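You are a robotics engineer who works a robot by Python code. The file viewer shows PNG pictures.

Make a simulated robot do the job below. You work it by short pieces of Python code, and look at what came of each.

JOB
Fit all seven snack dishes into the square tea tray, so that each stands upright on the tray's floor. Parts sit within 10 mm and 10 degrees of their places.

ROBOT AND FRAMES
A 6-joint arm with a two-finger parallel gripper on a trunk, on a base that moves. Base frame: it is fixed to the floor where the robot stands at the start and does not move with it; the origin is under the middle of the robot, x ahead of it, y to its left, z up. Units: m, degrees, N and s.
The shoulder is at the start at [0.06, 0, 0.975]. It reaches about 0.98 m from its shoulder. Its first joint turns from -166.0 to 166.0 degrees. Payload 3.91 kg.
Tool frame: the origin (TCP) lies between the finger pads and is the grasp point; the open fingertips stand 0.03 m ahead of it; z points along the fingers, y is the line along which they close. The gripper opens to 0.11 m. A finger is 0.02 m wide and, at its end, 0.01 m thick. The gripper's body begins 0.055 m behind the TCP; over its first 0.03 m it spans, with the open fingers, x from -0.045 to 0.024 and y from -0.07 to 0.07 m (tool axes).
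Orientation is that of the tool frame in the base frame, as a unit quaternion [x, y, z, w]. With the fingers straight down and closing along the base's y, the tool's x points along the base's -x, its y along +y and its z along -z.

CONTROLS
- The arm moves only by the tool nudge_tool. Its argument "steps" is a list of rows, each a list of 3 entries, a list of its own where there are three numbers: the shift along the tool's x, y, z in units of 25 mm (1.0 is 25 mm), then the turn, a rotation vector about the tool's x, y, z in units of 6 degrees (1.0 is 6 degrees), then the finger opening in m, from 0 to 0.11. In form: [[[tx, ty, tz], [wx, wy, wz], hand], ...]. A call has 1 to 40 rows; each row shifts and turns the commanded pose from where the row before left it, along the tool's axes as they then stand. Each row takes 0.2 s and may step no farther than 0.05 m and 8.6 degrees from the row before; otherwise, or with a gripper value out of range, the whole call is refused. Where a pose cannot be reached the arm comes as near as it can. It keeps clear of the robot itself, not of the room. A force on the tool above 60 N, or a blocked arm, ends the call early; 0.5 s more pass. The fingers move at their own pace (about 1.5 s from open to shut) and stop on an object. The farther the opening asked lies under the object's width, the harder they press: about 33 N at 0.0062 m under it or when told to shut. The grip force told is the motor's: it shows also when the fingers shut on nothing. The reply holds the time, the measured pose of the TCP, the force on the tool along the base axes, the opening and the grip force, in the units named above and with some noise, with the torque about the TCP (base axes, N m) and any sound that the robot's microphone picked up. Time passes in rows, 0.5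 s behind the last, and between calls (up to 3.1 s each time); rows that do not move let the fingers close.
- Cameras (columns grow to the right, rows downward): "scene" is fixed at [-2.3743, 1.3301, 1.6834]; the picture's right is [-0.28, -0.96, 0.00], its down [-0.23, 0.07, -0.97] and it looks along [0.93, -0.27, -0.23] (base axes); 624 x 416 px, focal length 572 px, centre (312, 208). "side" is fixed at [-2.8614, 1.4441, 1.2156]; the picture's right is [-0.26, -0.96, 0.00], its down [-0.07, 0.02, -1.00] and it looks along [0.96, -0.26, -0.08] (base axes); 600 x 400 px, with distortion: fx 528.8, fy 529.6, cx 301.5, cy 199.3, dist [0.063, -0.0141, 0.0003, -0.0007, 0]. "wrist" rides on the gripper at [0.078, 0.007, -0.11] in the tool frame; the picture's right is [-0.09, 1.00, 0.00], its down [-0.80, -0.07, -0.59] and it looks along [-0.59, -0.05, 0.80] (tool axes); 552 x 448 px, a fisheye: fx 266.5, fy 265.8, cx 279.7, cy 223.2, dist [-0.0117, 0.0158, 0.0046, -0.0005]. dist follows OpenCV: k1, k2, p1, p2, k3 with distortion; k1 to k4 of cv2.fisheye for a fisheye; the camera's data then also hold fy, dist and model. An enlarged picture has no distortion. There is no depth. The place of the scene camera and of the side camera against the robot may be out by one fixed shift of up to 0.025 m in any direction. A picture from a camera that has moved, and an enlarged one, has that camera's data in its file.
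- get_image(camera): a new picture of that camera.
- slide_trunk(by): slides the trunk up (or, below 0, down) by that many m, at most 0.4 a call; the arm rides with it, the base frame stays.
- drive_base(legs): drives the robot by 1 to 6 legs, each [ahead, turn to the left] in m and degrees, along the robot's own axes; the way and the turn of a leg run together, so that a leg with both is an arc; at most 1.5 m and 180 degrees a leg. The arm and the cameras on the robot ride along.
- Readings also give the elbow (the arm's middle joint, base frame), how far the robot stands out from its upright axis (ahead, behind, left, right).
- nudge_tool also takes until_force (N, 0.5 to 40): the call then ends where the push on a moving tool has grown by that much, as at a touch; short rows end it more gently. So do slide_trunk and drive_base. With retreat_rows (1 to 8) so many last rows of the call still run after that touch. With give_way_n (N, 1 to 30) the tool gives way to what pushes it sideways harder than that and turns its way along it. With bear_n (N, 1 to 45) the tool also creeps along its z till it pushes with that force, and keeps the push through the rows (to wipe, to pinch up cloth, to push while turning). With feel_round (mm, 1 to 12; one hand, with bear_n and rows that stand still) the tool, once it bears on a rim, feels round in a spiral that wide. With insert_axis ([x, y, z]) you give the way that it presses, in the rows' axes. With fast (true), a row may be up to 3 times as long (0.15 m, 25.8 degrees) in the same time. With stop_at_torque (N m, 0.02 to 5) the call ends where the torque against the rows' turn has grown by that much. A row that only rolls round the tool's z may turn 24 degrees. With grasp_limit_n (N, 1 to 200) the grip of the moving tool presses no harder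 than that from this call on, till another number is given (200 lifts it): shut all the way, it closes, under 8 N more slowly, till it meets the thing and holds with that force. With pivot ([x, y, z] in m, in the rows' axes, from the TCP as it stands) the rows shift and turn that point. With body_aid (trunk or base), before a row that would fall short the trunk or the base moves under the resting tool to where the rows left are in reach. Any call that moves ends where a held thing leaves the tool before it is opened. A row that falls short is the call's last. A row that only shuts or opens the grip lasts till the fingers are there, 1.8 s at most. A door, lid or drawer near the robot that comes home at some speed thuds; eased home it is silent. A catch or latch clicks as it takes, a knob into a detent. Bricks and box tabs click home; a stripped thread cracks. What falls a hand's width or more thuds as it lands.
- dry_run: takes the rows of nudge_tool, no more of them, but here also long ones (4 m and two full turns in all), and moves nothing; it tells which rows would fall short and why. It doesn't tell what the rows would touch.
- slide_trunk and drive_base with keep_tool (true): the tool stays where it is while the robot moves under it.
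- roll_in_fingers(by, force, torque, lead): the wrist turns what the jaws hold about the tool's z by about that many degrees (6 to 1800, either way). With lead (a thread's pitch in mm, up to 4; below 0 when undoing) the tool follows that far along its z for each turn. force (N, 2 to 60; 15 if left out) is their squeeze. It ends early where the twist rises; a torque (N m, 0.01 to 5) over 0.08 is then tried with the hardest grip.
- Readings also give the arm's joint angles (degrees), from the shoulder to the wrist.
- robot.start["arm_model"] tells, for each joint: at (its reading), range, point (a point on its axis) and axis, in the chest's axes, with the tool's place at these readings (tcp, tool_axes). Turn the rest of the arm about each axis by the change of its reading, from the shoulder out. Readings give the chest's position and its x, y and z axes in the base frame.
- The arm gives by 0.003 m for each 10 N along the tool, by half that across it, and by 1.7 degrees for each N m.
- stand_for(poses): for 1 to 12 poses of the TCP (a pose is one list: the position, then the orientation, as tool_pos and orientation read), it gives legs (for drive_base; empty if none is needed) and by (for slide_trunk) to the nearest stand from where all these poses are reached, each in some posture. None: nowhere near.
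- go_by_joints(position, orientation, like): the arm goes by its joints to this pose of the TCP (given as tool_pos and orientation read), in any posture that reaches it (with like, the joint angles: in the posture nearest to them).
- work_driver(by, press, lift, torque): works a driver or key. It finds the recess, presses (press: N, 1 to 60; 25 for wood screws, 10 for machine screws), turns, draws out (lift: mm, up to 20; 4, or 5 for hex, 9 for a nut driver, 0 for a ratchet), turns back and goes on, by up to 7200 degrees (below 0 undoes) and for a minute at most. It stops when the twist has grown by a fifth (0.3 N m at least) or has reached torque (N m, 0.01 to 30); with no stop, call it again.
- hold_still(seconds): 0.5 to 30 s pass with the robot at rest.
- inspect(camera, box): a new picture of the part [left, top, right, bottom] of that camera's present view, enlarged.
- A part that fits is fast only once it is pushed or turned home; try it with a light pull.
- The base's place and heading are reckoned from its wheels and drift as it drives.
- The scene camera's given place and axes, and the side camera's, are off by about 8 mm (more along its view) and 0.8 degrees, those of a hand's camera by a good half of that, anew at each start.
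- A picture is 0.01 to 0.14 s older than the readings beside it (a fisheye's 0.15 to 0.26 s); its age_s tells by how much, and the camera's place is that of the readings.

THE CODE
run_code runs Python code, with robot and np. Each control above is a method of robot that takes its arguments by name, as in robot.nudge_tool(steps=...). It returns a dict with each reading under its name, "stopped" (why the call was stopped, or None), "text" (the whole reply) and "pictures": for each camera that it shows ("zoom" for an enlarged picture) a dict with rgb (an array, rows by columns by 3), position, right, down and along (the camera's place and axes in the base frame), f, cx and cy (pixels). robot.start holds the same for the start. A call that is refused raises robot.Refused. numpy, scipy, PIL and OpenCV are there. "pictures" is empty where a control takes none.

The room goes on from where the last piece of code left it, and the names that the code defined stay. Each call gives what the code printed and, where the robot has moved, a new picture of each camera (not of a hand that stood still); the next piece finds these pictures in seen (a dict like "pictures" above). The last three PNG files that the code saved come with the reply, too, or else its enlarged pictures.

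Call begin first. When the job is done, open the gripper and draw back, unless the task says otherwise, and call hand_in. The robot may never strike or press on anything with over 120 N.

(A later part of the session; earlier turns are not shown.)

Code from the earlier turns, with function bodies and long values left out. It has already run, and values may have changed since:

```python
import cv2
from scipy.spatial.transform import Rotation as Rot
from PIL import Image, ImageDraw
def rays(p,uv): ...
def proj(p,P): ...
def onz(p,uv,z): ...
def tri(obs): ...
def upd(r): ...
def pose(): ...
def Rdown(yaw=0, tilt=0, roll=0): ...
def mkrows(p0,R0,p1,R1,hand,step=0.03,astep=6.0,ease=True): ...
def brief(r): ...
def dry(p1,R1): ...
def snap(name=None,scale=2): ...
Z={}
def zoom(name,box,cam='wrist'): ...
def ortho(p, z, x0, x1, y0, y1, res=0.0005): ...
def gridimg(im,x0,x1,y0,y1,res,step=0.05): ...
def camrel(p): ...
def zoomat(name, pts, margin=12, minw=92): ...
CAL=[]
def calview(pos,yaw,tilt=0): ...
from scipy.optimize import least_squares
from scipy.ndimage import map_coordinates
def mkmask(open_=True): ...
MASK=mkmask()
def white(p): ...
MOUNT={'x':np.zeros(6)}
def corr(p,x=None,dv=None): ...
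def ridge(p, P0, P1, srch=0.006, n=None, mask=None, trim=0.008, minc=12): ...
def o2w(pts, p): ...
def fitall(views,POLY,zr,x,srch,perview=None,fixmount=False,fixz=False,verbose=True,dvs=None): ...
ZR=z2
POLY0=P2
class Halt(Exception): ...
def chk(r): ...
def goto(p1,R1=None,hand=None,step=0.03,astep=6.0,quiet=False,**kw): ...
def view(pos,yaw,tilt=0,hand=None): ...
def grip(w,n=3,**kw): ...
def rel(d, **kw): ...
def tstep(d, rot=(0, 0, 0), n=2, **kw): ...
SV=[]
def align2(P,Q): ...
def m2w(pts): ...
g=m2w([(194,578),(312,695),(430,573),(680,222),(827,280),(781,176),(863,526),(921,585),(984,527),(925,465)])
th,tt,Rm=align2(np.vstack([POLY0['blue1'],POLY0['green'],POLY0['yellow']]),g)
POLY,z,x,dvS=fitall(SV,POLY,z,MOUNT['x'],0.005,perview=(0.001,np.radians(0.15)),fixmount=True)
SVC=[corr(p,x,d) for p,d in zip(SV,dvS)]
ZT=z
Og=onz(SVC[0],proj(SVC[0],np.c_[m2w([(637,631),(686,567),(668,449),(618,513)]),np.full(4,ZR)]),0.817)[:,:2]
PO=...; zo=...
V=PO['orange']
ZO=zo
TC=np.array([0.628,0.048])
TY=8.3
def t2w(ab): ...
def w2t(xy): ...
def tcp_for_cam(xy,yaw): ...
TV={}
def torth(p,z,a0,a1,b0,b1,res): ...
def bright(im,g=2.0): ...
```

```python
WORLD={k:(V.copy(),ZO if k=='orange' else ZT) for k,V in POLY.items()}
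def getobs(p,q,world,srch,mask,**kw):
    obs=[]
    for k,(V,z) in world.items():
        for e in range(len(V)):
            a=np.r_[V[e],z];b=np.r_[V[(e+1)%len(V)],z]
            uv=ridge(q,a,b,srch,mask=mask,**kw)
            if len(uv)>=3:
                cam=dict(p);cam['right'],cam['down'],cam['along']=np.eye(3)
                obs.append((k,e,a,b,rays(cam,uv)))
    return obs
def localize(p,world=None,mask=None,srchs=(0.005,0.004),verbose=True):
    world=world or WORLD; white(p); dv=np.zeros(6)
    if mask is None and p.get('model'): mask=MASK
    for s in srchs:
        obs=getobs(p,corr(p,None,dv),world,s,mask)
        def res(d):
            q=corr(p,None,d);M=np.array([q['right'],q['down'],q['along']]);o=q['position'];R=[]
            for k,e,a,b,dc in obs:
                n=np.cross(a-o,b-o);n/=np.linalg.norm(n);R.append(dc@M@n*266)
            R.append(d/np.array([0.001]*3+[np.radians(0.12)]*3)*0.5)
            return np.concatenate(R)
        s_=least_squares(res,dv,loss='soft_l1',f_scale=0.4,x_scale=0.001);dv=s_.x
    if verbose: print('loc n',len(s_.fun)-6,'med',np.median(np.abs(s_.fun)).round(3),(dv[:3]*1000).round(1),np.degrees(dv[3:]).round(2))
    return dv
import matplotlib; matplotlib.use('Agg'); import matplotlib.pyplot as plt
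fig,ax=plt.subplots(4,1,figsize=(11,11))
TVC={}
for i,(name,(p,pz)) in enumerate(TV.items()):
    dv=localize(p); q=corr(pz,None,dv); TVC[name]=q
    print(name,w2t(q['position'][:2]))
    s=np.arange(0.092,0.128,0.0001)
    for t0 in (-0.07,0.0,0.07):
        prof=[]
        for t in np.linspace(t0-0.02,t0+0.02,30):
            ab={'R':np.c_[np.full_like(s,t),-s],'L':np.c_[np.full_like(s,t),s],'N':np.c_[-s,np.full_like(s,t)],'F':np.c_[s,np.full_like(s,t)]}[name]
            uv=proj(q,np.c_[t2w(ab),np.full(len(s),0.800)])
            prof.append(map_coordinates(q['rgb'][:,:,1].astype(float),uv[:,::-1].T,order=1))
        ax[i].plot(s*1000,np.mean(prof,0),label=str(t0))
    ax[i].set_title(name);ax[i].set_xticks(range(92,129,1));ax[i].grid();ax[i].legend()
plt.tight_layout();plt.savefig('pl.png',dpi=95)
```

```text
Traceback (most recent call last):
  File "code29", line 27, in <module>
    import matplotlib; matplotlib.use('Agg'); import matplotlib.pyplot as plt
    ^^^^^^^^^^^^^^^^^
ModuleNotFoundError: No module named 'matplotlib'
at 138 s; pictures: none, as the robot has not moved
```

```python
def plotprof(panels,s,name):
    Wd,H=1100,250
    I=Image.new('RGB',(Wd,H*len(panels)),'white');d=ImageDraw.Draw(I)
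    X=lambda v:20+(v-s[0])/(s[-1]-s[0])*(Wd-40)
    for i,(title,curves) in enumerate(panels):
        for m in range(int(np.ceil(s[0])),int(s[-1])+1):
            d.line([(X(m),i*H+10),(X(m),i*H+H-20)],fill=(215,215,215));d.text((X(m)-8,i*H+H-18),str(m),fill='black')
        mx=max(c.max() for c in curves)
        for c,col in zip(curves,['red','green','blue','black']):
            d.line([(X(a),i*H+H-22-b/mx*(H-35)) for a,b in zip(s,c)],fill=col)
        d.text((25,i*H+10),title,fill='black')
    I.save(name)
def trayprof(q,name,z,s,t0s=(-0.07,0.0,0.07),ch=1):
    out=[];G=q['rgb'][:,:,ch].astype(float)
    for t0 in t0s:
        prof=[]
        for t in np.linspace(t0-0.02,t0+0.02,30):
            ab={'R':np.c_[np.full_like(s,t),-s],'L':np.c_[np.full_like(s,t),s],'N':np.c_[-s,np.full_like(s,t)],'F':np.c_[s,np.full_like(s,t)]}[name]
            uv=proj(q,np.c_[t2w(ab),np.full(len(s),z)])
            prof.append(map_coordinates(G,uv[:,::-1].T,order=1))
        out.append(np.mean(prof,0))
    return out
TVC={};pan=[];s=np.arange(0.095,0.125,0.0001)
for i,(name,(p,pz)) in enumerate(TV.items()):
    dv=localize(p); q=corr(pz,None,dv); TVC[name]=q
    print(name,w2t(q['position'][:2]))
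    pan.append((name,trayprof(q,name,0.80,s)))
plotprof(pan,s*1000,'pl.png')
```

```text
loc n 224 med 0.09 [-0.5 -0.5 -1. ] [-0.09 -0.02 -0.02]
R [-0.056  -0.1061]
loc n 257 med 0.078 [0.6 0.1 0.1] [ 0.09 -0.03  0.04]
L [-0.0542  0.1062]
loc n 152 med 0.082 [ 0.  -0.4 -0.3] [-0.15  0.13  0.04]
N [-0.1063 -0.0557]
loc n 155 med 0.063 [ 0.1  0.3 -1.8] [-0.01  0.   -0.03]
F [ 0.1056 -0.0573]
at 138 s; pictures: pl.png
```

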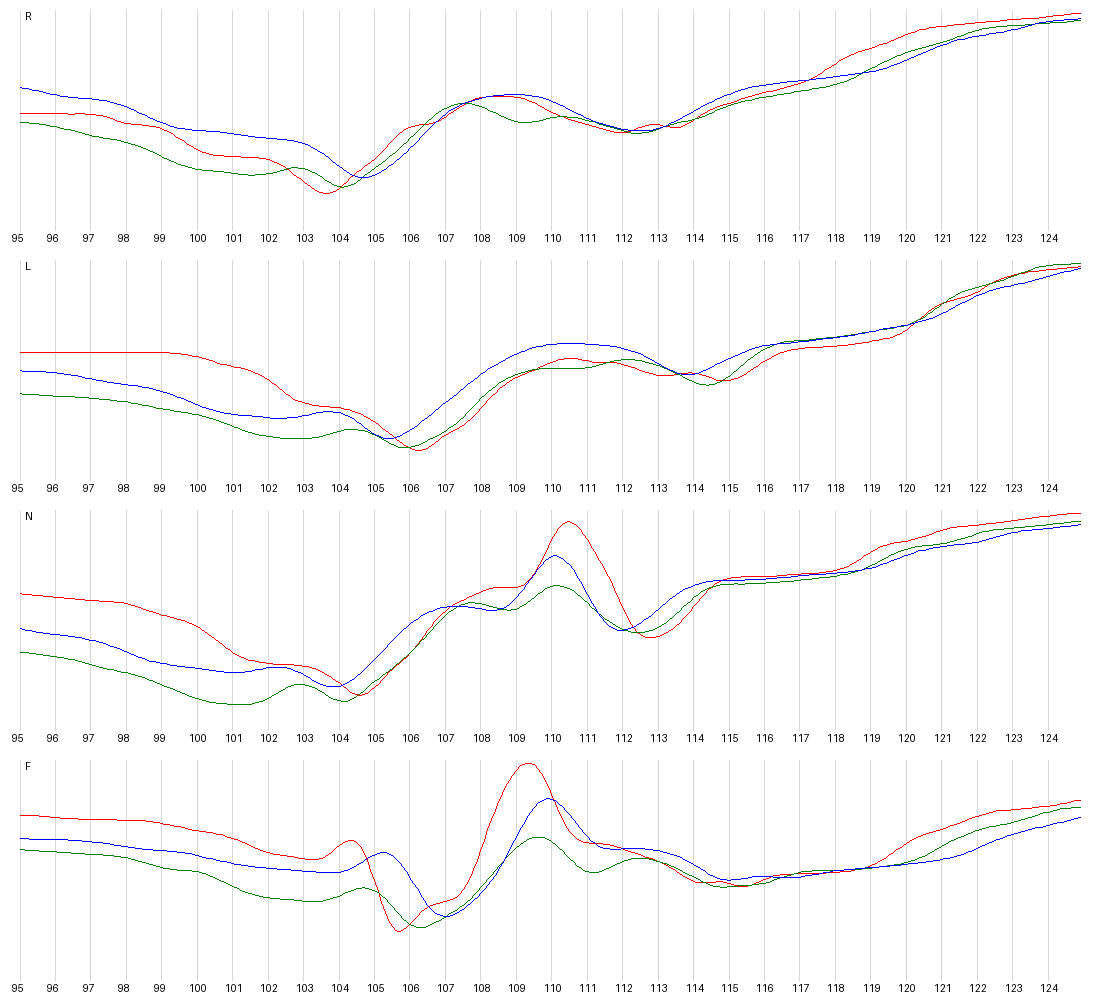

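```python
# refine the tray frame
TC=t2w([0.001,0.00085]); TY=8.3+np.degrees(0.00095/0.14)*1
print(TC,TY)
pan=[(n,trayprof(q,n,0.80,s)) for n,q in TVC.items()]
plotprof(pan,s*1000,'pl.png')
def touch(xy,yaw,z0,z1,f=2.5):
    goto([xy[0],xy[1],z0+0.03],Rdown(yaw),quiet=True)
    goto([xy[0],xy[1],z0],Rdown(yaw),step=0.015,quiet=True)
    r=goto([xy[0],xy[1],z1],Rdown(yaw),step=0.002,until_force=f)
    r=tstep([0,0,-0.0005],n=3)
    p=snap(); print('cam-implied tcp',p['position']-p['tR'].apply([0.078,0.007,-0.11]))
    rel([0,0,0.045],quiet=True)
    return p
grip(0.0,4)
pf=touch(t2w([0.04,0.055]),TY+90,0.83,0.80)
pz=zoom('fing',[235,140,335,240])
pr=touch(t2w([-0.1096,0.03]),TY+90,0.85,0.825)
```

```text
[0.6289 0.049 ] 8.688792789553059
t 143.6 pos [0.7371 0.0815 0.9592] ypr [98.35 -0.01  0.16] F [-0.6, -0.3, -0.2] M [0.01, 0.0, 0.0] open 0.0 1.3 stop None
t 148.4 pos [0.6584 0.1103 0.8207] ypr [98.76 -0.09  0.07] F [-0.3, -0.1, 0.7] M [0.0, 0.01, 0.0] open 0.0 1.3 stop stopped in row 7: the force on the tool changed by as much as was asked; the commanded pose now lies on the row's line, as far along as the tool got
t 149.2 pos [0.6584 0.1103 0.8207] ypr [98.76 -0.17  0.15] F [-0.1, 0.4, 0.5] M [0.03, -0.04, 0.0] open 0.0 1.1 stop None
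cam-implied tcp [0.6599 0.1102 0.82  ]
t 155.6 pos [0.516  0.0609 0.837 ] ypr [98.44  0.19 -0.31] F [-0.2, -0.1, 0.0] M [-0.01, -0.03, -0.02] open 0.0 1.2 stop stopped in row 9: the force on the tool changed by as much as was asked; the commanded pose now lies on the row's line, as far along as the tool got
t 156.5 pos [0.516  0.0609 0.837 ] ypr [98.44  0.19 -0.31] F [0.6, 0.3, -0.2] M [0.03, 0.0, -0.02] open 0.0 1.1 stop None
cam-implied tcp [0.5163 0.0623 0.8357]
at 158 s; pictures: scene, wrist, side, pl.png
```

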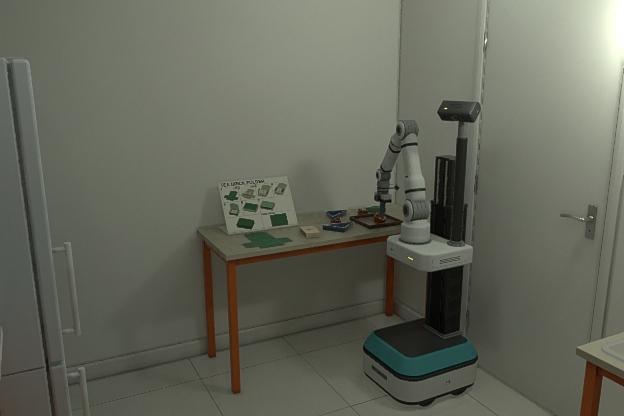

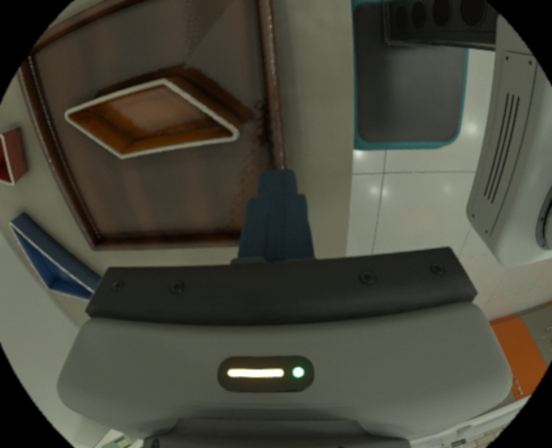

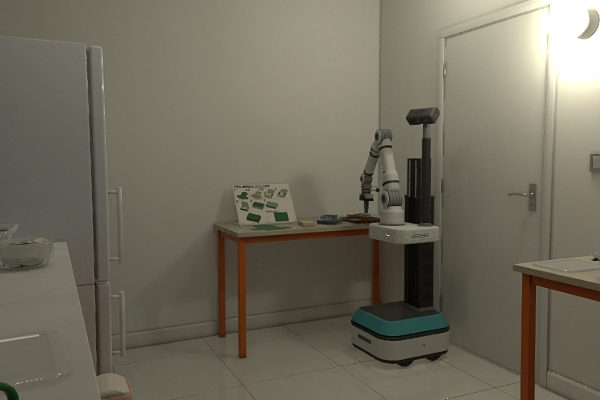

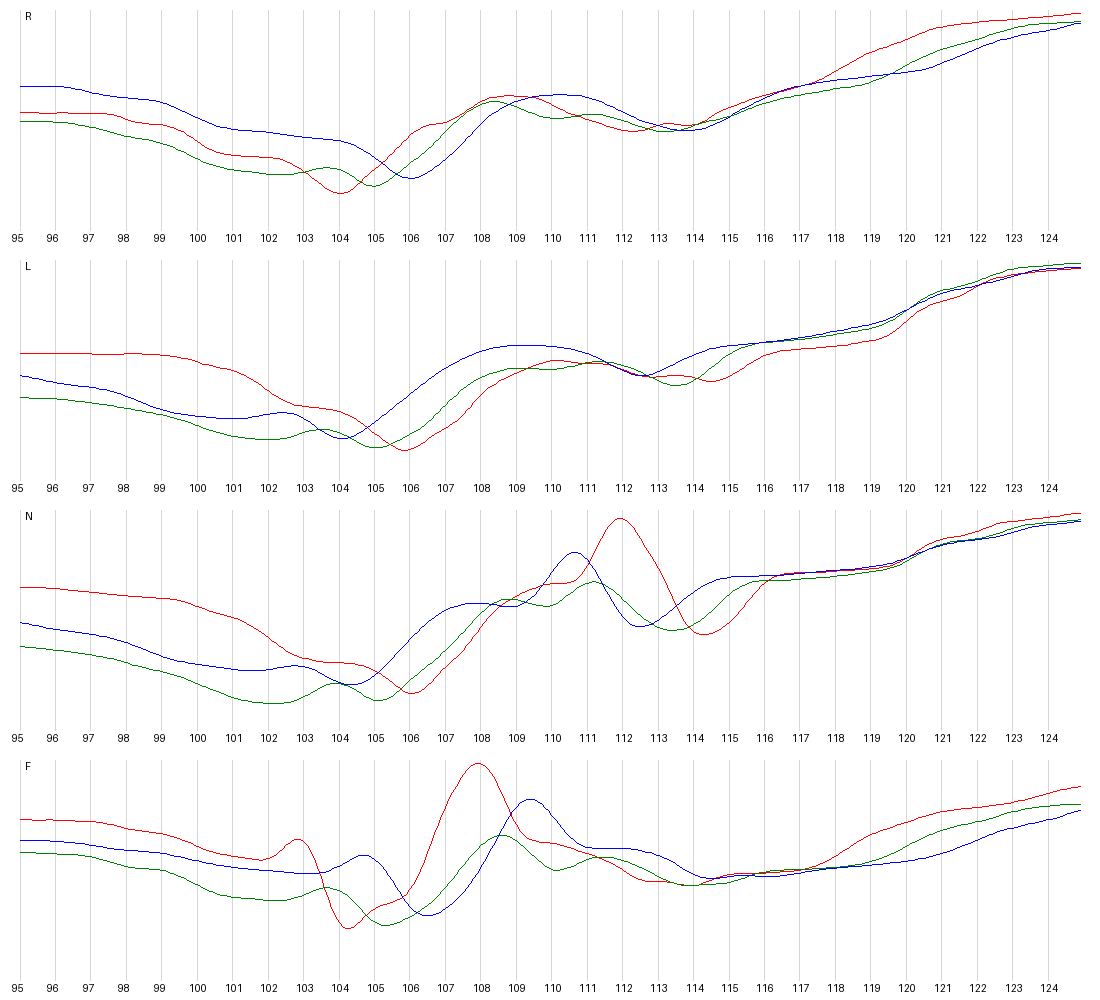

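```python
TY=7.91
V=WORLD['orange'][0]
m=(V[3]+V[0])/2
po=touch(m,TY,0.86,0.84,f=2.0)
p=view([*tcp_for_cam(m+np.array([-0.03,-0.004]),TY),0.90],TY)
pz=zoomat('wall',[[m[0],m[1],ZO]],minw=92)
q=corr(pz)
d=V[3]-V[0];d/=np.linalg.norm(d);n=np.array([-d[1],d[0]])
ss=np.arange(-0.008,0.008,0.0001);G=q['rgb'][:,:,2].astype(float)
pr_=np.mean([map_coordinates(G,proj(q,np.c_[m+d*t+ss[:,None]*n,np.full(len(ss),ZO)])[:,::-1].T,order=1) for t in np.linspace(-0.01,0.01,20)],0)
plotprof([('wall',[pr_])],ss*1000,'pl.png')
Image.fromarray(bright(np.hstack([pz['rgb'],Z['fing']['rgb']]),1.5)).save('m.png')
```

```text
t 164.7 pos [0.5879 0.0511 0.8499] ypr [ 7.68 -0.11 -0.12] F [0.1, 0.2, 1.5] M [-0.01, 0.02, 0.01] open 0.0 0.4 stop stopped in row 9: the force on the tool changed by as much as was asked; the commanded pose now lies on the row's line, as far along as the tool got
t 165.5 pos [0.5879 0.051  0.8499] ypr [ 7.68 -0.23 -0.02] F [0.0, -0.3, 1.0] M [0.01, 0.03, 0.0] open 0.0 0.4 stop None
cam-implied tcp [0.5886 0.0481 0.8504]
at 168 s; pictures: scene, wrist, side, pl.png, m.png
```

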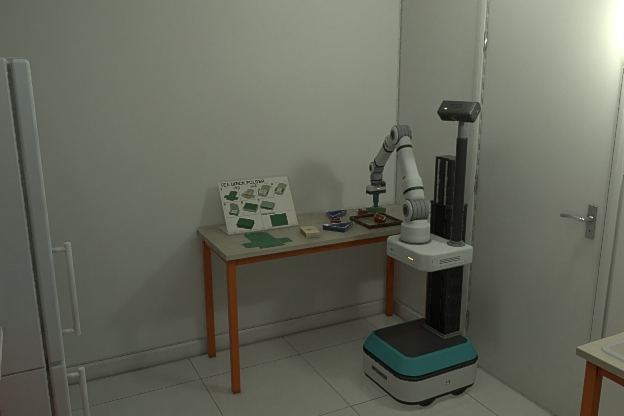

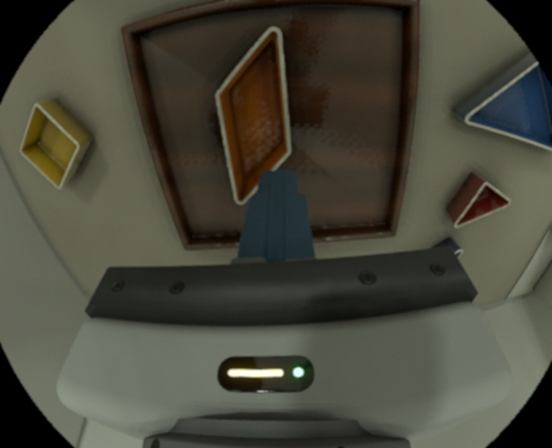

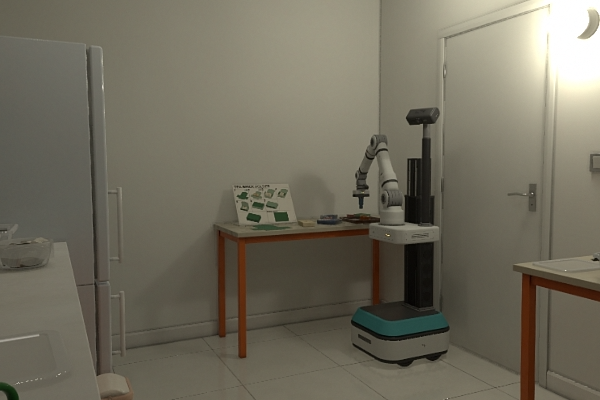

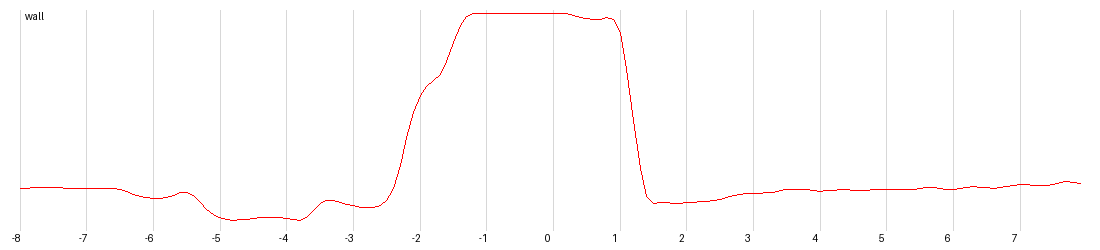

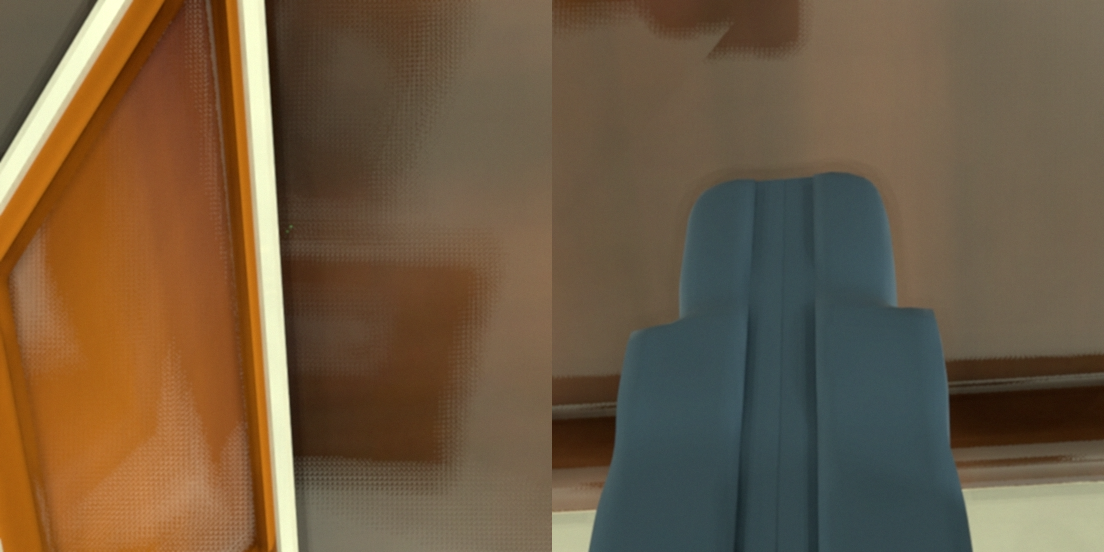

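```python
MOUNT['x'][:3]-=0.002*np.array([0,-0.5945,0.8041])
ZT+=0.002;ZO+=0.002;print(ZT,ZO)
def inset(V,d):
    V=np.array(V,float);E=np.roll(V,-1,0)-V;N=np.c_[-E[:,1],E[:,0]]/np.linalg.norm(E,axis=1)[:,None]
    c=(N*V).sum(1)+d
    return np.array([np.linalg.solve(N[[i-1,i]],c[[i-1,i]]) for i in range(len(V))])
Q=0.05193
TILE=dict(green=[(2,4),(4,2),(4,4)],orange=[(0,4),(1,3),(3,3),(2,4)],yellow=[(2,2),(3,1),(4,2),(3,3)],s1=[(4,0),(4,2),(3,1)],s2=[(3,3),(1,3),(2,2)],A=[(0,0),(4,0),(2,2)],B=[(0,4),(0,0),(2,2)])
NOM={k:inset((np.array(v)-2)*Q,0.0024) for k,v in TILE.items()}
DEL=dict(green=(0.8,0.8),orange=(2.0,0.8),yellow=(1.4,1.4),s1=(0.8,2.0),s2=(2.1,1.2),A=(4.6,-0.7),B=(1.6,-1.3))
W2={}
for k,(V,z) in WORLD.items():
    if len(V)==3:
        L=np.linalg.norm(np.roll(V,-1,0)-V,axis=1);V=np.roll(V,-L.argmax(),0)
    W2[k]=(V,z+0.002)
    E=np.roll(V,-1,0)-V;print(k,np.degrees(np.arctan2(E[:,1],E[:,0])).round(1),E[0,0]*E[1,1]-E[0,1]*E[1,0]>0)
WORLD=W2
for k,V in NOM.items():
    V=t2w(V);E=np.roll(V,-1,0)-V;print(k,np.degrees(np.arctan2(E[:,1],E[:,0])).round(1),np.linalg.norm(E,axis=1))
def wrap(a):return (a+180)%360-180
def fingermask(w):
    m=mkmask(False);cam=dict(robot.start['pictures']['wrist'])
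    cam['position']=np.array([0.078,0.007,-0.11]);cam['right'],cam['down'],cam['along']=np.array([[-0.0876,0.9962,-0.0003],[-0.801,-0.0706,-0.5945],[-0.5922,-0.0518,0.8041]])
    cam=corr(cam)
    for sg in (-1,1):
        P=[(x,sg*(w/2+y),z) for x in(-0.012,0.012) for y,z in [(-0.001,0.031),(0.011,0.031),(0.015,0.006),(0.019,-0.05),(-0.001,-0.05)]]
        h=cv2.convexHull(proj(cam,P).round().astype(np.int32));cv2.fillPoly(m,[h],0)
    return cv2.erode(m,np.ones((3,3),np.uint8))
def grasp_pose(name,e,frac,flip):
    V,z=WORLD[name];a,b=V[e],V[(e+1)%len(V)]
    return a+(b-a)*frac,wrap(np.degrees(np.arctan2(*(b-a)[::-1]))+(180 if flip else 0)),z
def yaw_now():
    return (pose()[1]*Rot.from_quat([0,1,0,0]).inv()).as_euler('ZYX',degrees=True)[0]
def travel(pos,yaw,hand=None,step=0.03):
    # never turn through the wrist's limit: go by way of the middle if needed
    p0,_=pose();y0=yaw_now()
    if abs(yaw-y0)>150:
        goto((p0+np.array(pos))/2,Rdown((y0+yaw)/2),hand=hand,quiet=True,step=step)
    return goto(pos,Rdown(yaw),hand=hand,step=step)
def overlay(p,q,polys,name,box=(60,0,500,280),sc=2.5,g=1.4):
    I=Image.fromarray(bright(p['rgb'],g)).crop(box);I=I.resize((int(I.width*sc),int(I.height*sc)),Image.BICUBIC);d=ImageDraw.Draw(I)
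    for P,col in polys:
        for i in range(len(P)):
            uv=proj(q,np.linspace(P[i],P[(i+1)%len(P)],25));uv=(uv+0.5-np.array(box[:2]))*sc-0.5
            d.line([tuple(u) for u in uv],fill=col)
    I.save(name)
def P3(V,z):return np.c_[V,np.full(len(V),z)]
def traypoly(z=0.8025,h=0.1046):return P3(t2w([(-h,-h),(h,-h),(h,h),(-h,h)]),z)
g,yw,z=grasp_pose('green',0,0.5,False);print(g,yw)
travel([0.72,0.0,0.92],-50,hand=0.018)
travel([g[0],g[1],0.87],yw)
upd(robot.hold_still(seconds=0.5));p=snap();dv=localize(p,mask=fingermask(0.018))
overlay(p,corr(p,None,dv),[(P3(*v),'red') for v in WORLD.values()]+[(traypoly(),'cyan')],'v1.png')
```

```text
0.8096182543973309 0.820125965380156
blue1 [  90.7 -134.3  -44.2] True
red1 [ 117.2 -107.4  -17.3] True
blue2 [-47.3  87.6 177.8] True
red2 [  32.   166.9 -102.7] True
green [-111.5   23.7  113.5] True
yellow [-136.5  -46.5   44.1  133.4] True
orange [ -36.9    8.1  142.9 -172. ] True
green [ -37.1   97.9 -172.1] [0.1353 0.0957 0.0957]
orange [ -37.1    7.9  142.9 -172.1] [0.0667 0.0971 0.0667 0.0971]
yellow [ -37.1   52.9  142.9 -127.1] [0.0686 0.0686 0.0686 0.0686]
s1 [  97.9 -127.1  -37.1] [0.0923 0.0652 0.0652]
s2 [-172.1  -37.1   52.9] [0.0923 0.0652 0.0652]
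A [   7.9  142.9 -127.1] [0.1961 0.1387 0.1387]
B [-82.1  52.9 142.9] [0.1961 0.1387 0.1387]
[ 0.8484 -0.0511] -111.49689278321338
t 170.6 pos [ 0.7207 -0.0003  0.9217] ypr [-50.16  -0.2   -0.16] F [-0.4, -0.6, 0.2] M [0.03, -0.02, 0.01] open 0.0179 0.0 stop None
t 173.4 pos [ 0.8488 -0.0494  0.8702] ypr [-111.6     0.16   -0.03] F [0.7, -0.9, -0.4] M [0.01, -0.04, 0.01] open 0.0179 0.0 stop None
loc n 144 med 0.089 [ 0.7 -0.6  0.2] [-0.05  0.07 -0.11]
at 174 s; pictures: scene, wrist, side, v1.png
```

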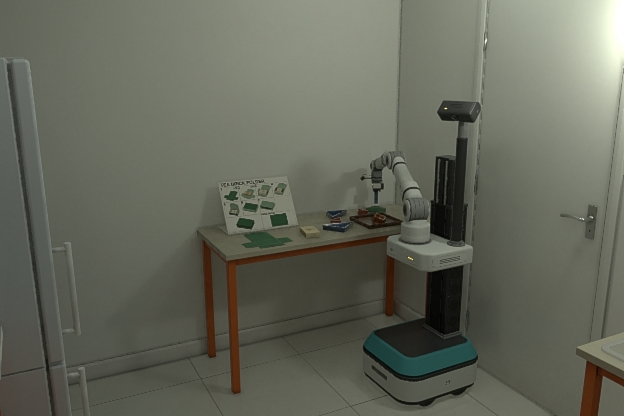

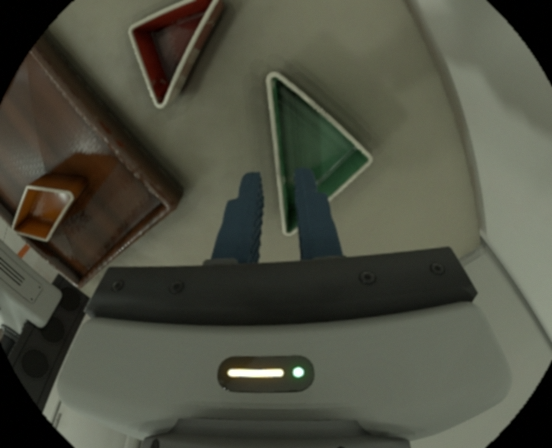

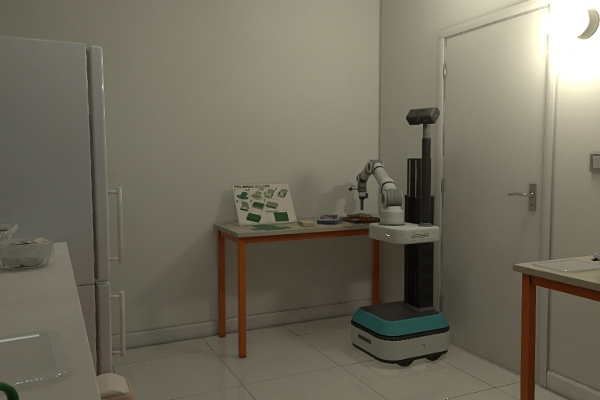

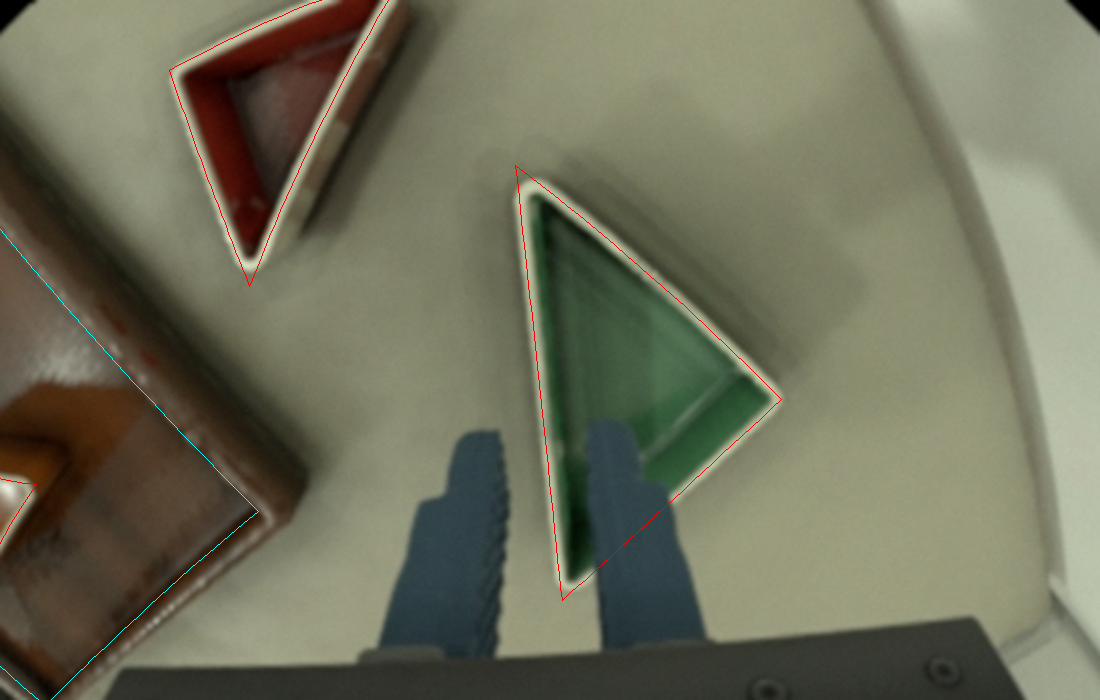

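```python
CM0=dict(robot.start['pictures']['wrist']);CM0.pop('wh',None)
CM0['position']=np.array([0.078,0.007,-0.11]);CM0['right'],CM0['down'],CM0['along']=np.mean([camrel(p)[1] for p in CAL+SV],0)
def axes(q):return np.array([q['right'],q['down'],q['along']])
def camtool(q):
    cm=corr(CM0);R=axes(q).T@axes(cm);return q['position']-R@cm['position'],Rot.from_matrix(R)
def intool(p):
    cm=corr(CM0);q=dict(p)
    for k in('position','right','down','along'):q[k]=cm[k]
    return q
def fit_inhand(p,Pt,mask,srchs=(0.006,0.004),sig=(0.003,3.0)):
    # Pt: rim polygon in the tool frame; returns the refitted polygon
    white(p);q=intool(p);M=axes(q);o=q['position'];x=np.zeros(6);c=np.array([0,0,Pt[:,2].mean()])
    T=lambda x:Rot.from_rotvec(x[3:]).apply(Pt-c)+c+x[:3]
    cam=dict(p);cam['right'],cam['down'],cam['along']=np.eye(3)
    for s_ in srchs:
        P=T(x);obs=[]
        for e in range(len(P)):
            uv=ridge(q,P[e],P[(e+1)%len(P)],s_,mask=mask,n=int(np.linalg.norm(P[e]-P[(e+1)%len(P)])/0.003),trim=0.010)
            if len(uv)>=2:obs.append((e,rays(cam,uv)@M))
        def res(x):
            P=T(x);R=[]
            for e,d in obs:
                n=np.cross(P[e]-o,P[(e+1)%len(P)]-o);R.append(d@n/np.linalg.norm(n)*266)
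            R.append(x/np.array([0.003,0.003,sig[0]]+[np.radians(sig[1])]*3)*0.5);return np.concatenate(R)
        so=least_squares(res,x,loss='soft_l1',f_scale=0.4,x_scale=0.001);x=so.x
    print('inhand pts',[(e,len(d)) for e,d in obs],'med',np.median(np.abs(so.fun)).round(3),'shift',(x[:3]*1000).round(2),'rot',np.degrees(x[3:]).round(2))
    return T(x)
def ideal_at(name,tile):
    V,z=WORLD[name];th,tt,Rm=align2(NOM[tile],V);return P3(NOM[tile]@Rm.T+tt,z)
H={}
def pick_down(name,tile,e,frac,flip,depth=0.020,w=0.018):
    g,yw,z=grasp_pose(name,e,frac,flip)
    upd(robot.hold_still(seconds=0.5));p=snap();dv=localize(p,mask=fingermask(w));tp,tR=camtool(corr(p,None,dv))
    d=np.r_[g,z-depth+0.03]-tp
    ye=wrap(yw-(tR*Rot.from_quat([0,1,0,0]).inv()).as_euler('ZYX',degrees=True)[0])
    print('corr',d*1000,ye)
    tstep([d[0],d[1],0],(0,0,ye),n=0)
    r=rel([0,0,d[2]],step=0.006,until_force=3)
    if r['stopped']:raise Halt('touch on the way down')
    upd(robot.hold_still(seconds=0.5));p=snap();dv=localize(p,mask=fingermask(w));tp,tR=camtool(corr(p,None,dv))
    H.update(name=name,tile=tile,e=e)
    H['P0']=fit_inhand(p,tR.inv().apply(ideal_at(name,tile)-tp),fingermask(w),sig=(0.0005,0.3));print(H['P0']*1000)
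    return p
p=pick_down('green','green',0,0.5,False)
r=grip(0.0,4,grasp_limit_n=35)
r=tstep([0,0,0],n=3)
p=snap();H['P1']=fit_inhand(p,H['P0'],fingermask(0.003))
r=rel([0,0,0.015],step=0.005)
r=upd(robot.hold_still(seconds=1));brief(r)
p=snap();H['P']=fit_inhand(p,H['P1'],fingermask(0.003));print(H['P']*1000)
overlay(p,intool(p),[(H['P'],'red')],'v1.png')
```

```text
loc n 144 med 0.094 [ 0.7 -0.5  0.2] [-0.05  0.07 -0.08]
corr [ -1.8154  -0.7348 -50.0261] 0.03473194463765594
t 175.1 pos [ 0.8459 -0.0509  0.8691] ypr [-111.51    0.16   -0.03] F [0.6, -0.6, 0.2] M [0.0, 0.0, 0.02] open 0.0179 0.0 stop None
t 177.7 pos [ 0.8465 -0.05    0.8188] ypr [-111.51    0.16   -0.03] F [-0.6, 0.5, 0.0] M [0.01, -0.04, -0.01] open 0.0179 0.1 stop None
loc n 104 med 0.108 [ 0.3 -0.4 -0.5] [-0.01  0.11 -0.03]
inhand pts [(0, 32), (1, 12), (2, 31)] med 0.135 shift [ 0.21 -0.02 -0.17] rot [ 0.08 -0.08  0.11]
[[ 67.9982   1.1462   9.2569]
 [-67.2935   1.1401   9.0068]
 [  0.3496  68.789    9.0019]]
t 179.6 pos [ 0.8475 -0.0509  0.8222] ypr [-111.51    0.03    0.57] F [-0.5, -0.3, 4.8] M [-0.09, -0.26, 0.0] open 0.0038 33.0 stop None
t 180.5 pos [ 0.8475 -0.0509  0.8222] ypr [-111.51    0.03    0.57] F [-0.9, -0.7, 4.4] M [-0.12, -0.26, -0.03] open 0.0038 33.1 stop None
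inhand pts [(0, 14), (1, 16), (2, 31)] med 0.081 shift [-0.19 -2.18  0.61] rot [ 2.69 -0.66 -0.04]
t 181.9 pos [ 0.8484 -0.0502  0.8353] ypr [-111.44    0.09    0.06] F [0.7, -0.3, -0.7] M [0.03, 0.03, 0.01] open 0.0039 32.8 stop None
t 182.9 pos [ 0.8483 -0.0502  0.8353] ypr [-111.44    0.06   -0.09] F [0.2, -0.3, -1.5] M [-0.02, 0.0, 0.01] open 0.0039 33.1 stop None
inhand pts [(0, 14), (1, 16), (2, 31)] med 0.066 shift [ 0.01  0.13 -0.11] rot [ 0.75 -0.05 -0.04]
[[ 67.8159  -1.0207  10.6434]
 [-67.4621  -0.76     8.7145]
 [  0.251   66.6412  13.6106]]
at 183 s; pictures: scene, wrist, side, v1.png
```

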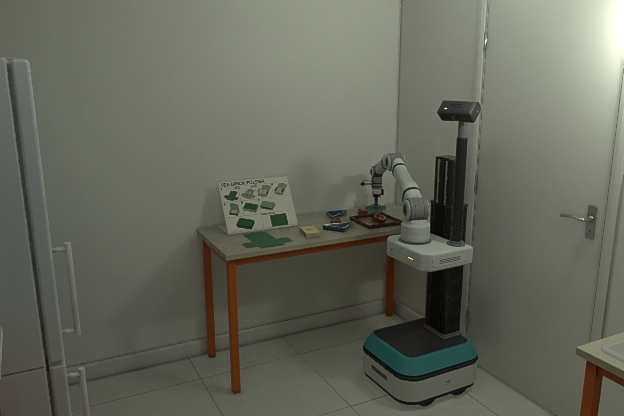

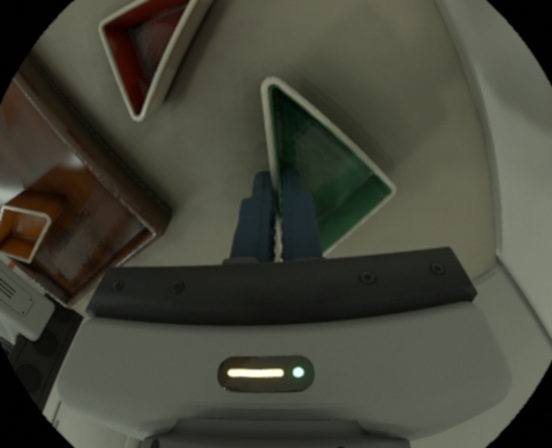

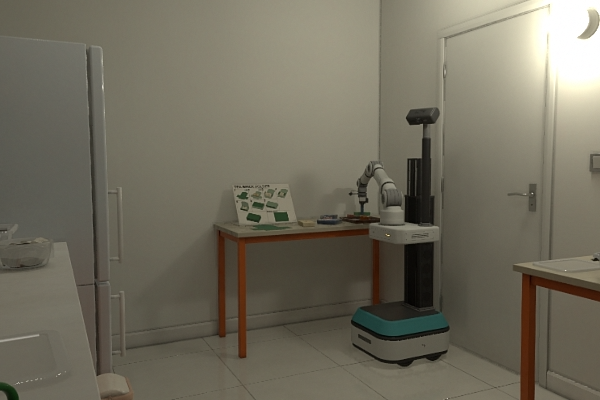

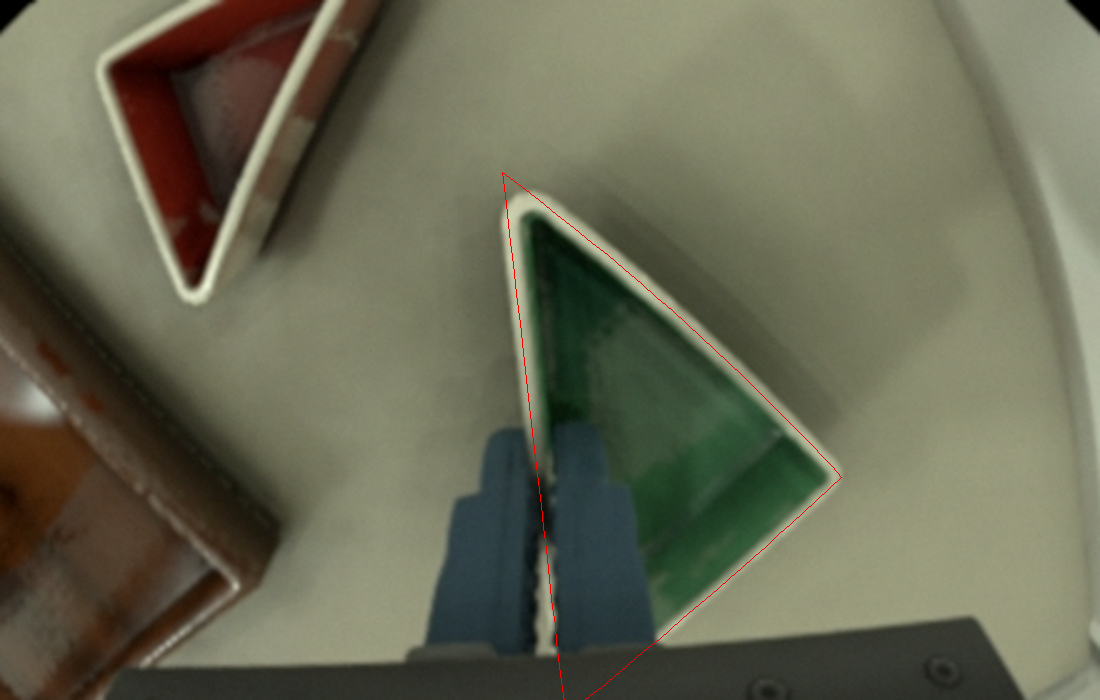

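```python
def kabsch(P,Qp):
    a=P.mean(0);b=Qp.mean(0);R,_=Rot.align_vectors(Qp-b,P-a);return b-R.apply(a),R
def heldmask():
    m=fingermask(0.004);cm=corr(CM0);P=H['P'];pts=np.vstack([np.linspace(P[i],P[(i+1)%len(P)],10) for i in range(len(P))])
    uv=proj(cm,np.vstack([pts,pts+[0,0,0.03]])).round().astype(np.int32)
    h=np.zeros_like(m);cv2.fillPoly(h,[cv2.convexHull(uv)],1);h=cv2.dilate(h,np.ones((13,13),np.uint8));return m*(1-h)
def target(off=(0,0),dz=0):
    return P3(t2w(NOM[H['tile']]+(np.array(DEL[H['tile']])+off)/1000),ZO+dz/1000)
def measure(name=None):
    r=upd(robot.hold_still(seconds=0.5));p=snap()
    H['P']=fit_inhand(p,H['P'],fingermask(0.004),srchs=(0.004,),sig=(0.001,1.0))
    dv=localize(p,mask=heldmask());q=corr(p,None,dv);tp,tR=camtool(q)
    Pw=tR.apply(H['P'])+tp;H.update(tp=tp,tR=tR,Pw=Pw,p=p,dv=dv)
    th,tt,Rm=align2(NOM[H['tile']],w2t(Pw[:,:2]))
    d=(w2t(Pw[:,:2]).mean(0)-NOM[H['tile']].mean(0))*1000
    print('  dish off target (a,b) mm',(d-DEL[H['tile']]).round(2),'yaw',np.degrees(th).round(2),'dz',((Pw[:,2]-ZO)*1000).round(1),'F',r['force'],'M',r['moment'])
    if name: overlay(p,q,[(P3(*v),'red') for v in WORLD.values()]+[(traypoly(),'cyan'),(Pw,'yellow')],name)
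def moveto(off,dz,guard=None,step=0.002):
    # relative move, from the last measured pose
    tp1,tR1=kabsch(H['P'],target(off,dz));p0,R0=pose()
    d=tp1-H['tp'];dR=tR1*H['tR'].inv()
    kw={'until_force':guard} if guard else {}
    r=goto(p0+d,dR*R0,step=step,astep=2,**kw)
    H['tp'],H['tR']=tp1,tR1
    return r
def carry(off,dz=45,via=None):
    p0,R0=pose();goto([p0[0],p0[1],0.90],R0,step=0.02,quiet=True)
    tp1,tR1=kabsch(H['P'],target(off,dz))
    y1=(tR1*Rot.from_quat([0,1,0,0]).inv()).as_euler('ZYX',degrees=True)[0];y0=yaw_now()
    if abs(y1-y0)>150: goto([*(p0[:2]+tp1[:2])/2,0.90],Rdown((y0+y1)/2),quiet=True)
    goto([tp1[0],tp1[1],0.90],tR1,step=0.025,quiet=True)
    goto(tp1,tR1,step=0.015)
WORLD.pop('green')
carry((-5,-5),dz=36)
measure('v1.png')
```

```text
t 188.6 pos [0.6699 0.1027 0.8654] ypr [-36.84   0.91   3.44] F [-0.4, -0.4, 0.2] M [-0.04, -0.01, 0.03] open 0.0039 32.8 stop None
inhand pts [(0, 14), (1, 16), (2, 31)] med 0.063 shift [-0.01  0.19  0.04] rot [ 0.44 -0.43  0.01]
loc n 167 med 0.054 [ 0.1  0.5 -0.8] [-0.02 -0.05 -0.04]
  dish off target (a,b) mm [-4.93 -7.73] yaw 0.18 dz [35.4 36.3 35.4] F [-0.2, -0.9, -0.6] M [0.0, -0.04, 0.0]
at 189 s; pictures: scene, wrist, side, v1.png
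```

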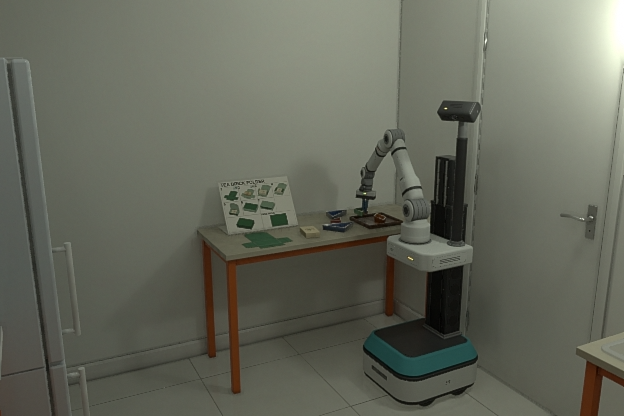

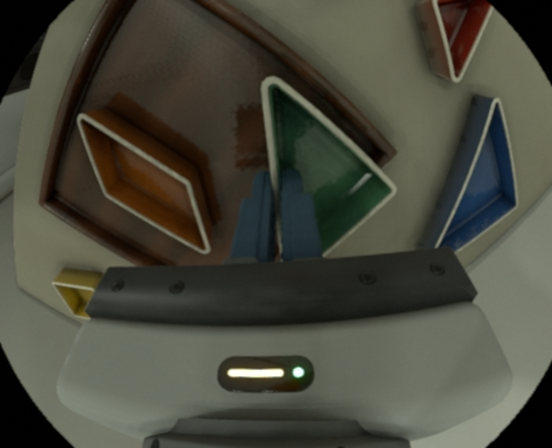

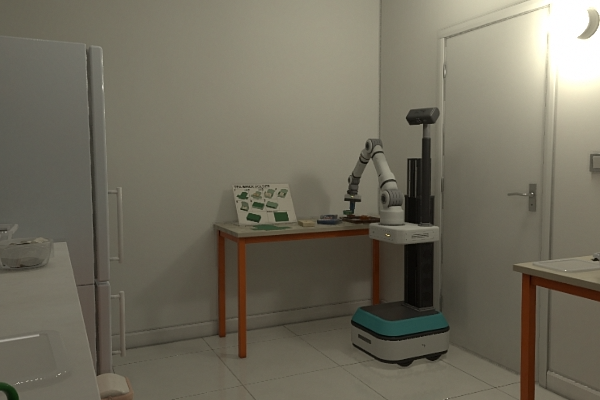

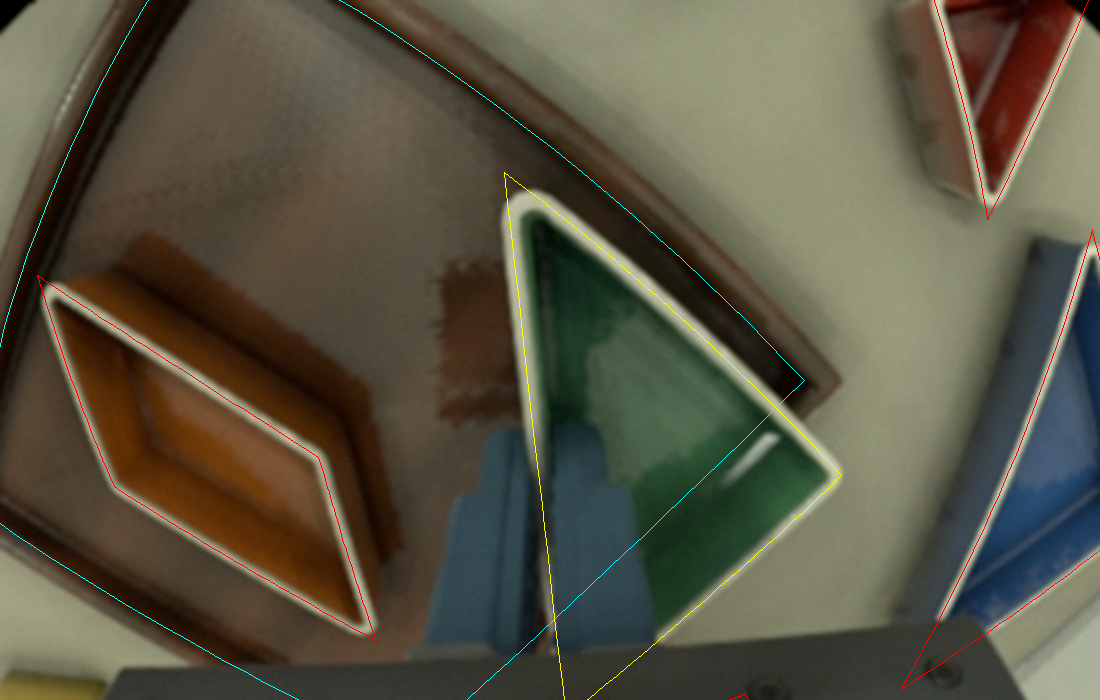

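```python
r=moveto((-5,-5),2.5,guard=3,step=0.004)
if r['stopped']:raise Halt('touch')
measure()
r=moveto((-1,-1),2.0,guard=3,step=0.002)
measure('v1.png')
```

```text
t 191.5 pos [0.6701 0.1048 0.8307] ypr [-36.83   1.05   3.88] F [-0.3, 0.0, -0.8] M [-0.03, 0.0, -0.01] open 0.0039 32.5 stop None
inhand pts [(0, 14), (1, 16), (2, 31)] med 0.065 shift [-0.07  0.01  0.21] rot [0.1  0.11 0.06]
loc n 133 med 0.058 [ 0.4 -0.7 -0.6] [-0.03  0.11 -0.01]
  dish off target (a,b) mm [-4.68 -5.57] yaw 0.14 dz [0.9 1.2 0.9] F [0.0, 0.3, -1.2] M [0.02, 0.04, 0.02]
t 193.2 pos [0.6743 0.1096 0.8333] ypr [-36.83   1.05   3.88] F [0.6, -0.7, -1.8] M [-0.06, 0.03, -0.01] open 0.0039 33.3 stop None
inhand pts [(0, 14), (1, 16), (2, 31)] med 0.06 shift [ 0.01 -0.01 -0.1 ] rot [-0.04 -0.12  0.  ]
loc n 136 med 0.065 [ 0.1 -0.8  0.6] [-0.05  0.03 -0.  ]
  dish off target (a,b) mm [-0.66 -0.04] yaw 0.15 dz [3.  3.5 3.2] F [0.4, -0.6, -1.7] M [-0.04, -0.01, 0.0]
at 194 s; pictures: scene, wrist, side, v1.png
```

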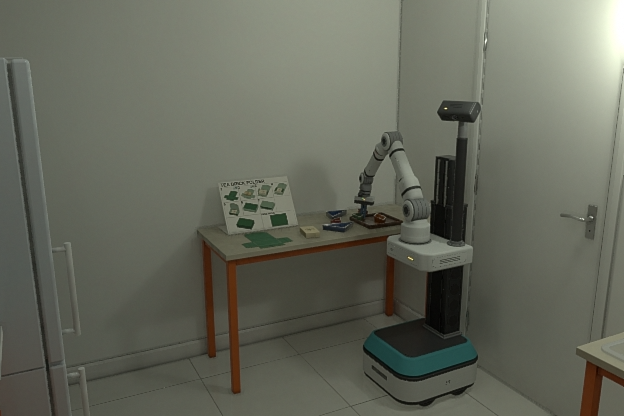

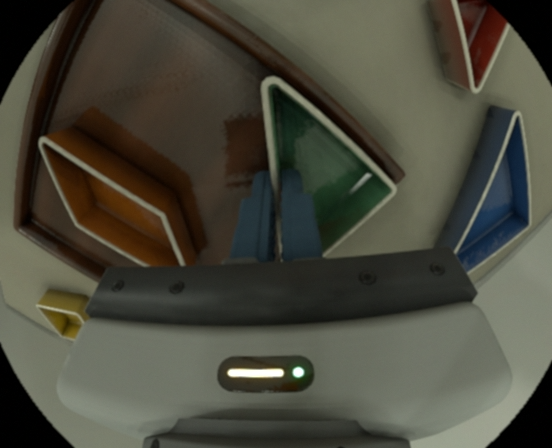

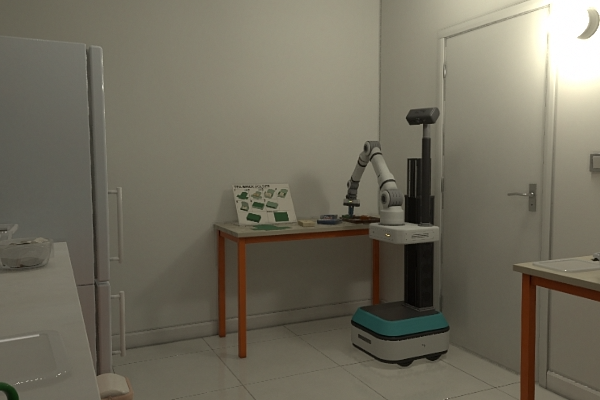

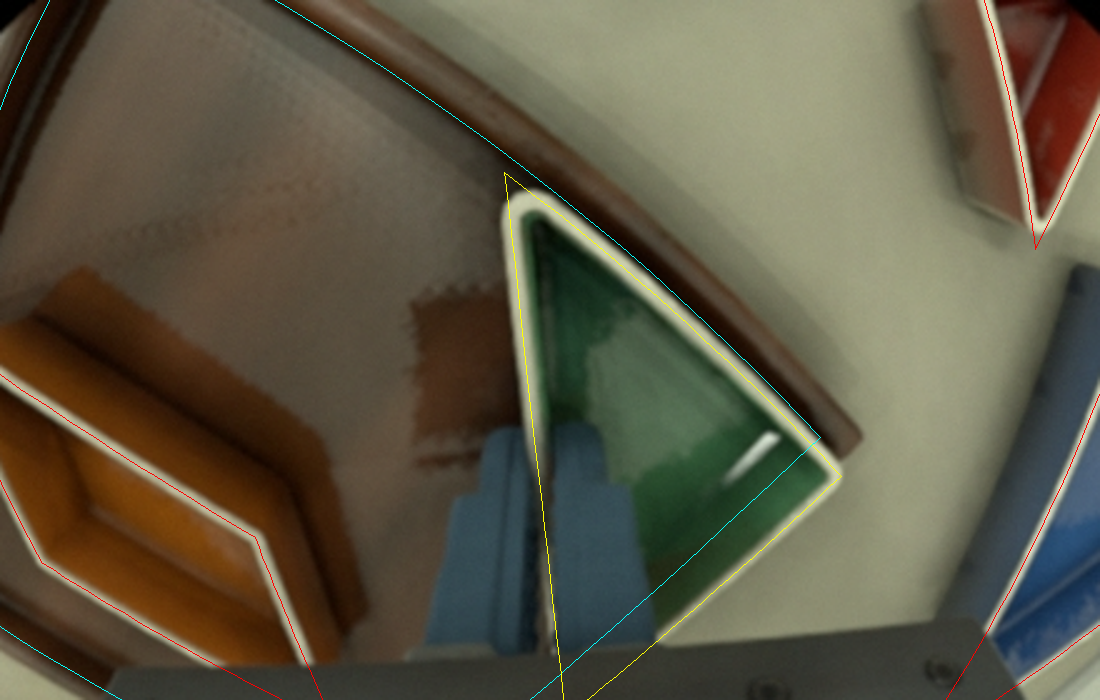

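```python
def setdown(off=(0,0),f=2.0):
    tp1,tR1=kabsch(H['P'],target(off,0));d=tp1-H['tp'];dR=(tR1*H['tR'].inv()).as_rotvec(degrees=True)
    tstep([d[0],d[1],0],dR,n=0)
    r=rel([0,0,d[2]-0.004],step=0.001,until_force=f)
    measure()
    return r
r=setdown((0.2,0.2))
```

```text
t 194.3 pos [0.6743 0.1108 0.833 ] ypr [-36.83   1.05   3.88] F [0.9, 0.1, 0.4] M [0.01, 0.01, -0.03] open 0.0039 32.6 stop None
t 196.1 pos [0.675  0.1119 0.8308] ypr [-36.94   1.05   3.88] F [0.7, 0.7, -0.7] M [-0.01, 0.0, -0.03] open 0.0039 33.0 stop stopped in row 6: the force on the tool changed by as much as was asked; the commanded pose now lies on the row's line, as far along as the tool got
inhand pts [(0, 14), (1, 16), (2, 31)] med 0.058 shift [-0.01  0.01  0.02] rot [ 0.02 -0.04 -0.01]
loc n 132 med 0.063 [-0.4 -0.2 -1.1] [-0.6  -0.14  0.48]
  dish off target (a,b) mm [0.14 0.44] yaw 0.13 dz [-0.5  0.2 -0.2] F [0.8, 0.5, 1.9] M [-0.04, -0.07, 0.06]
at 197 s; pictures: scene, wrist, side
```

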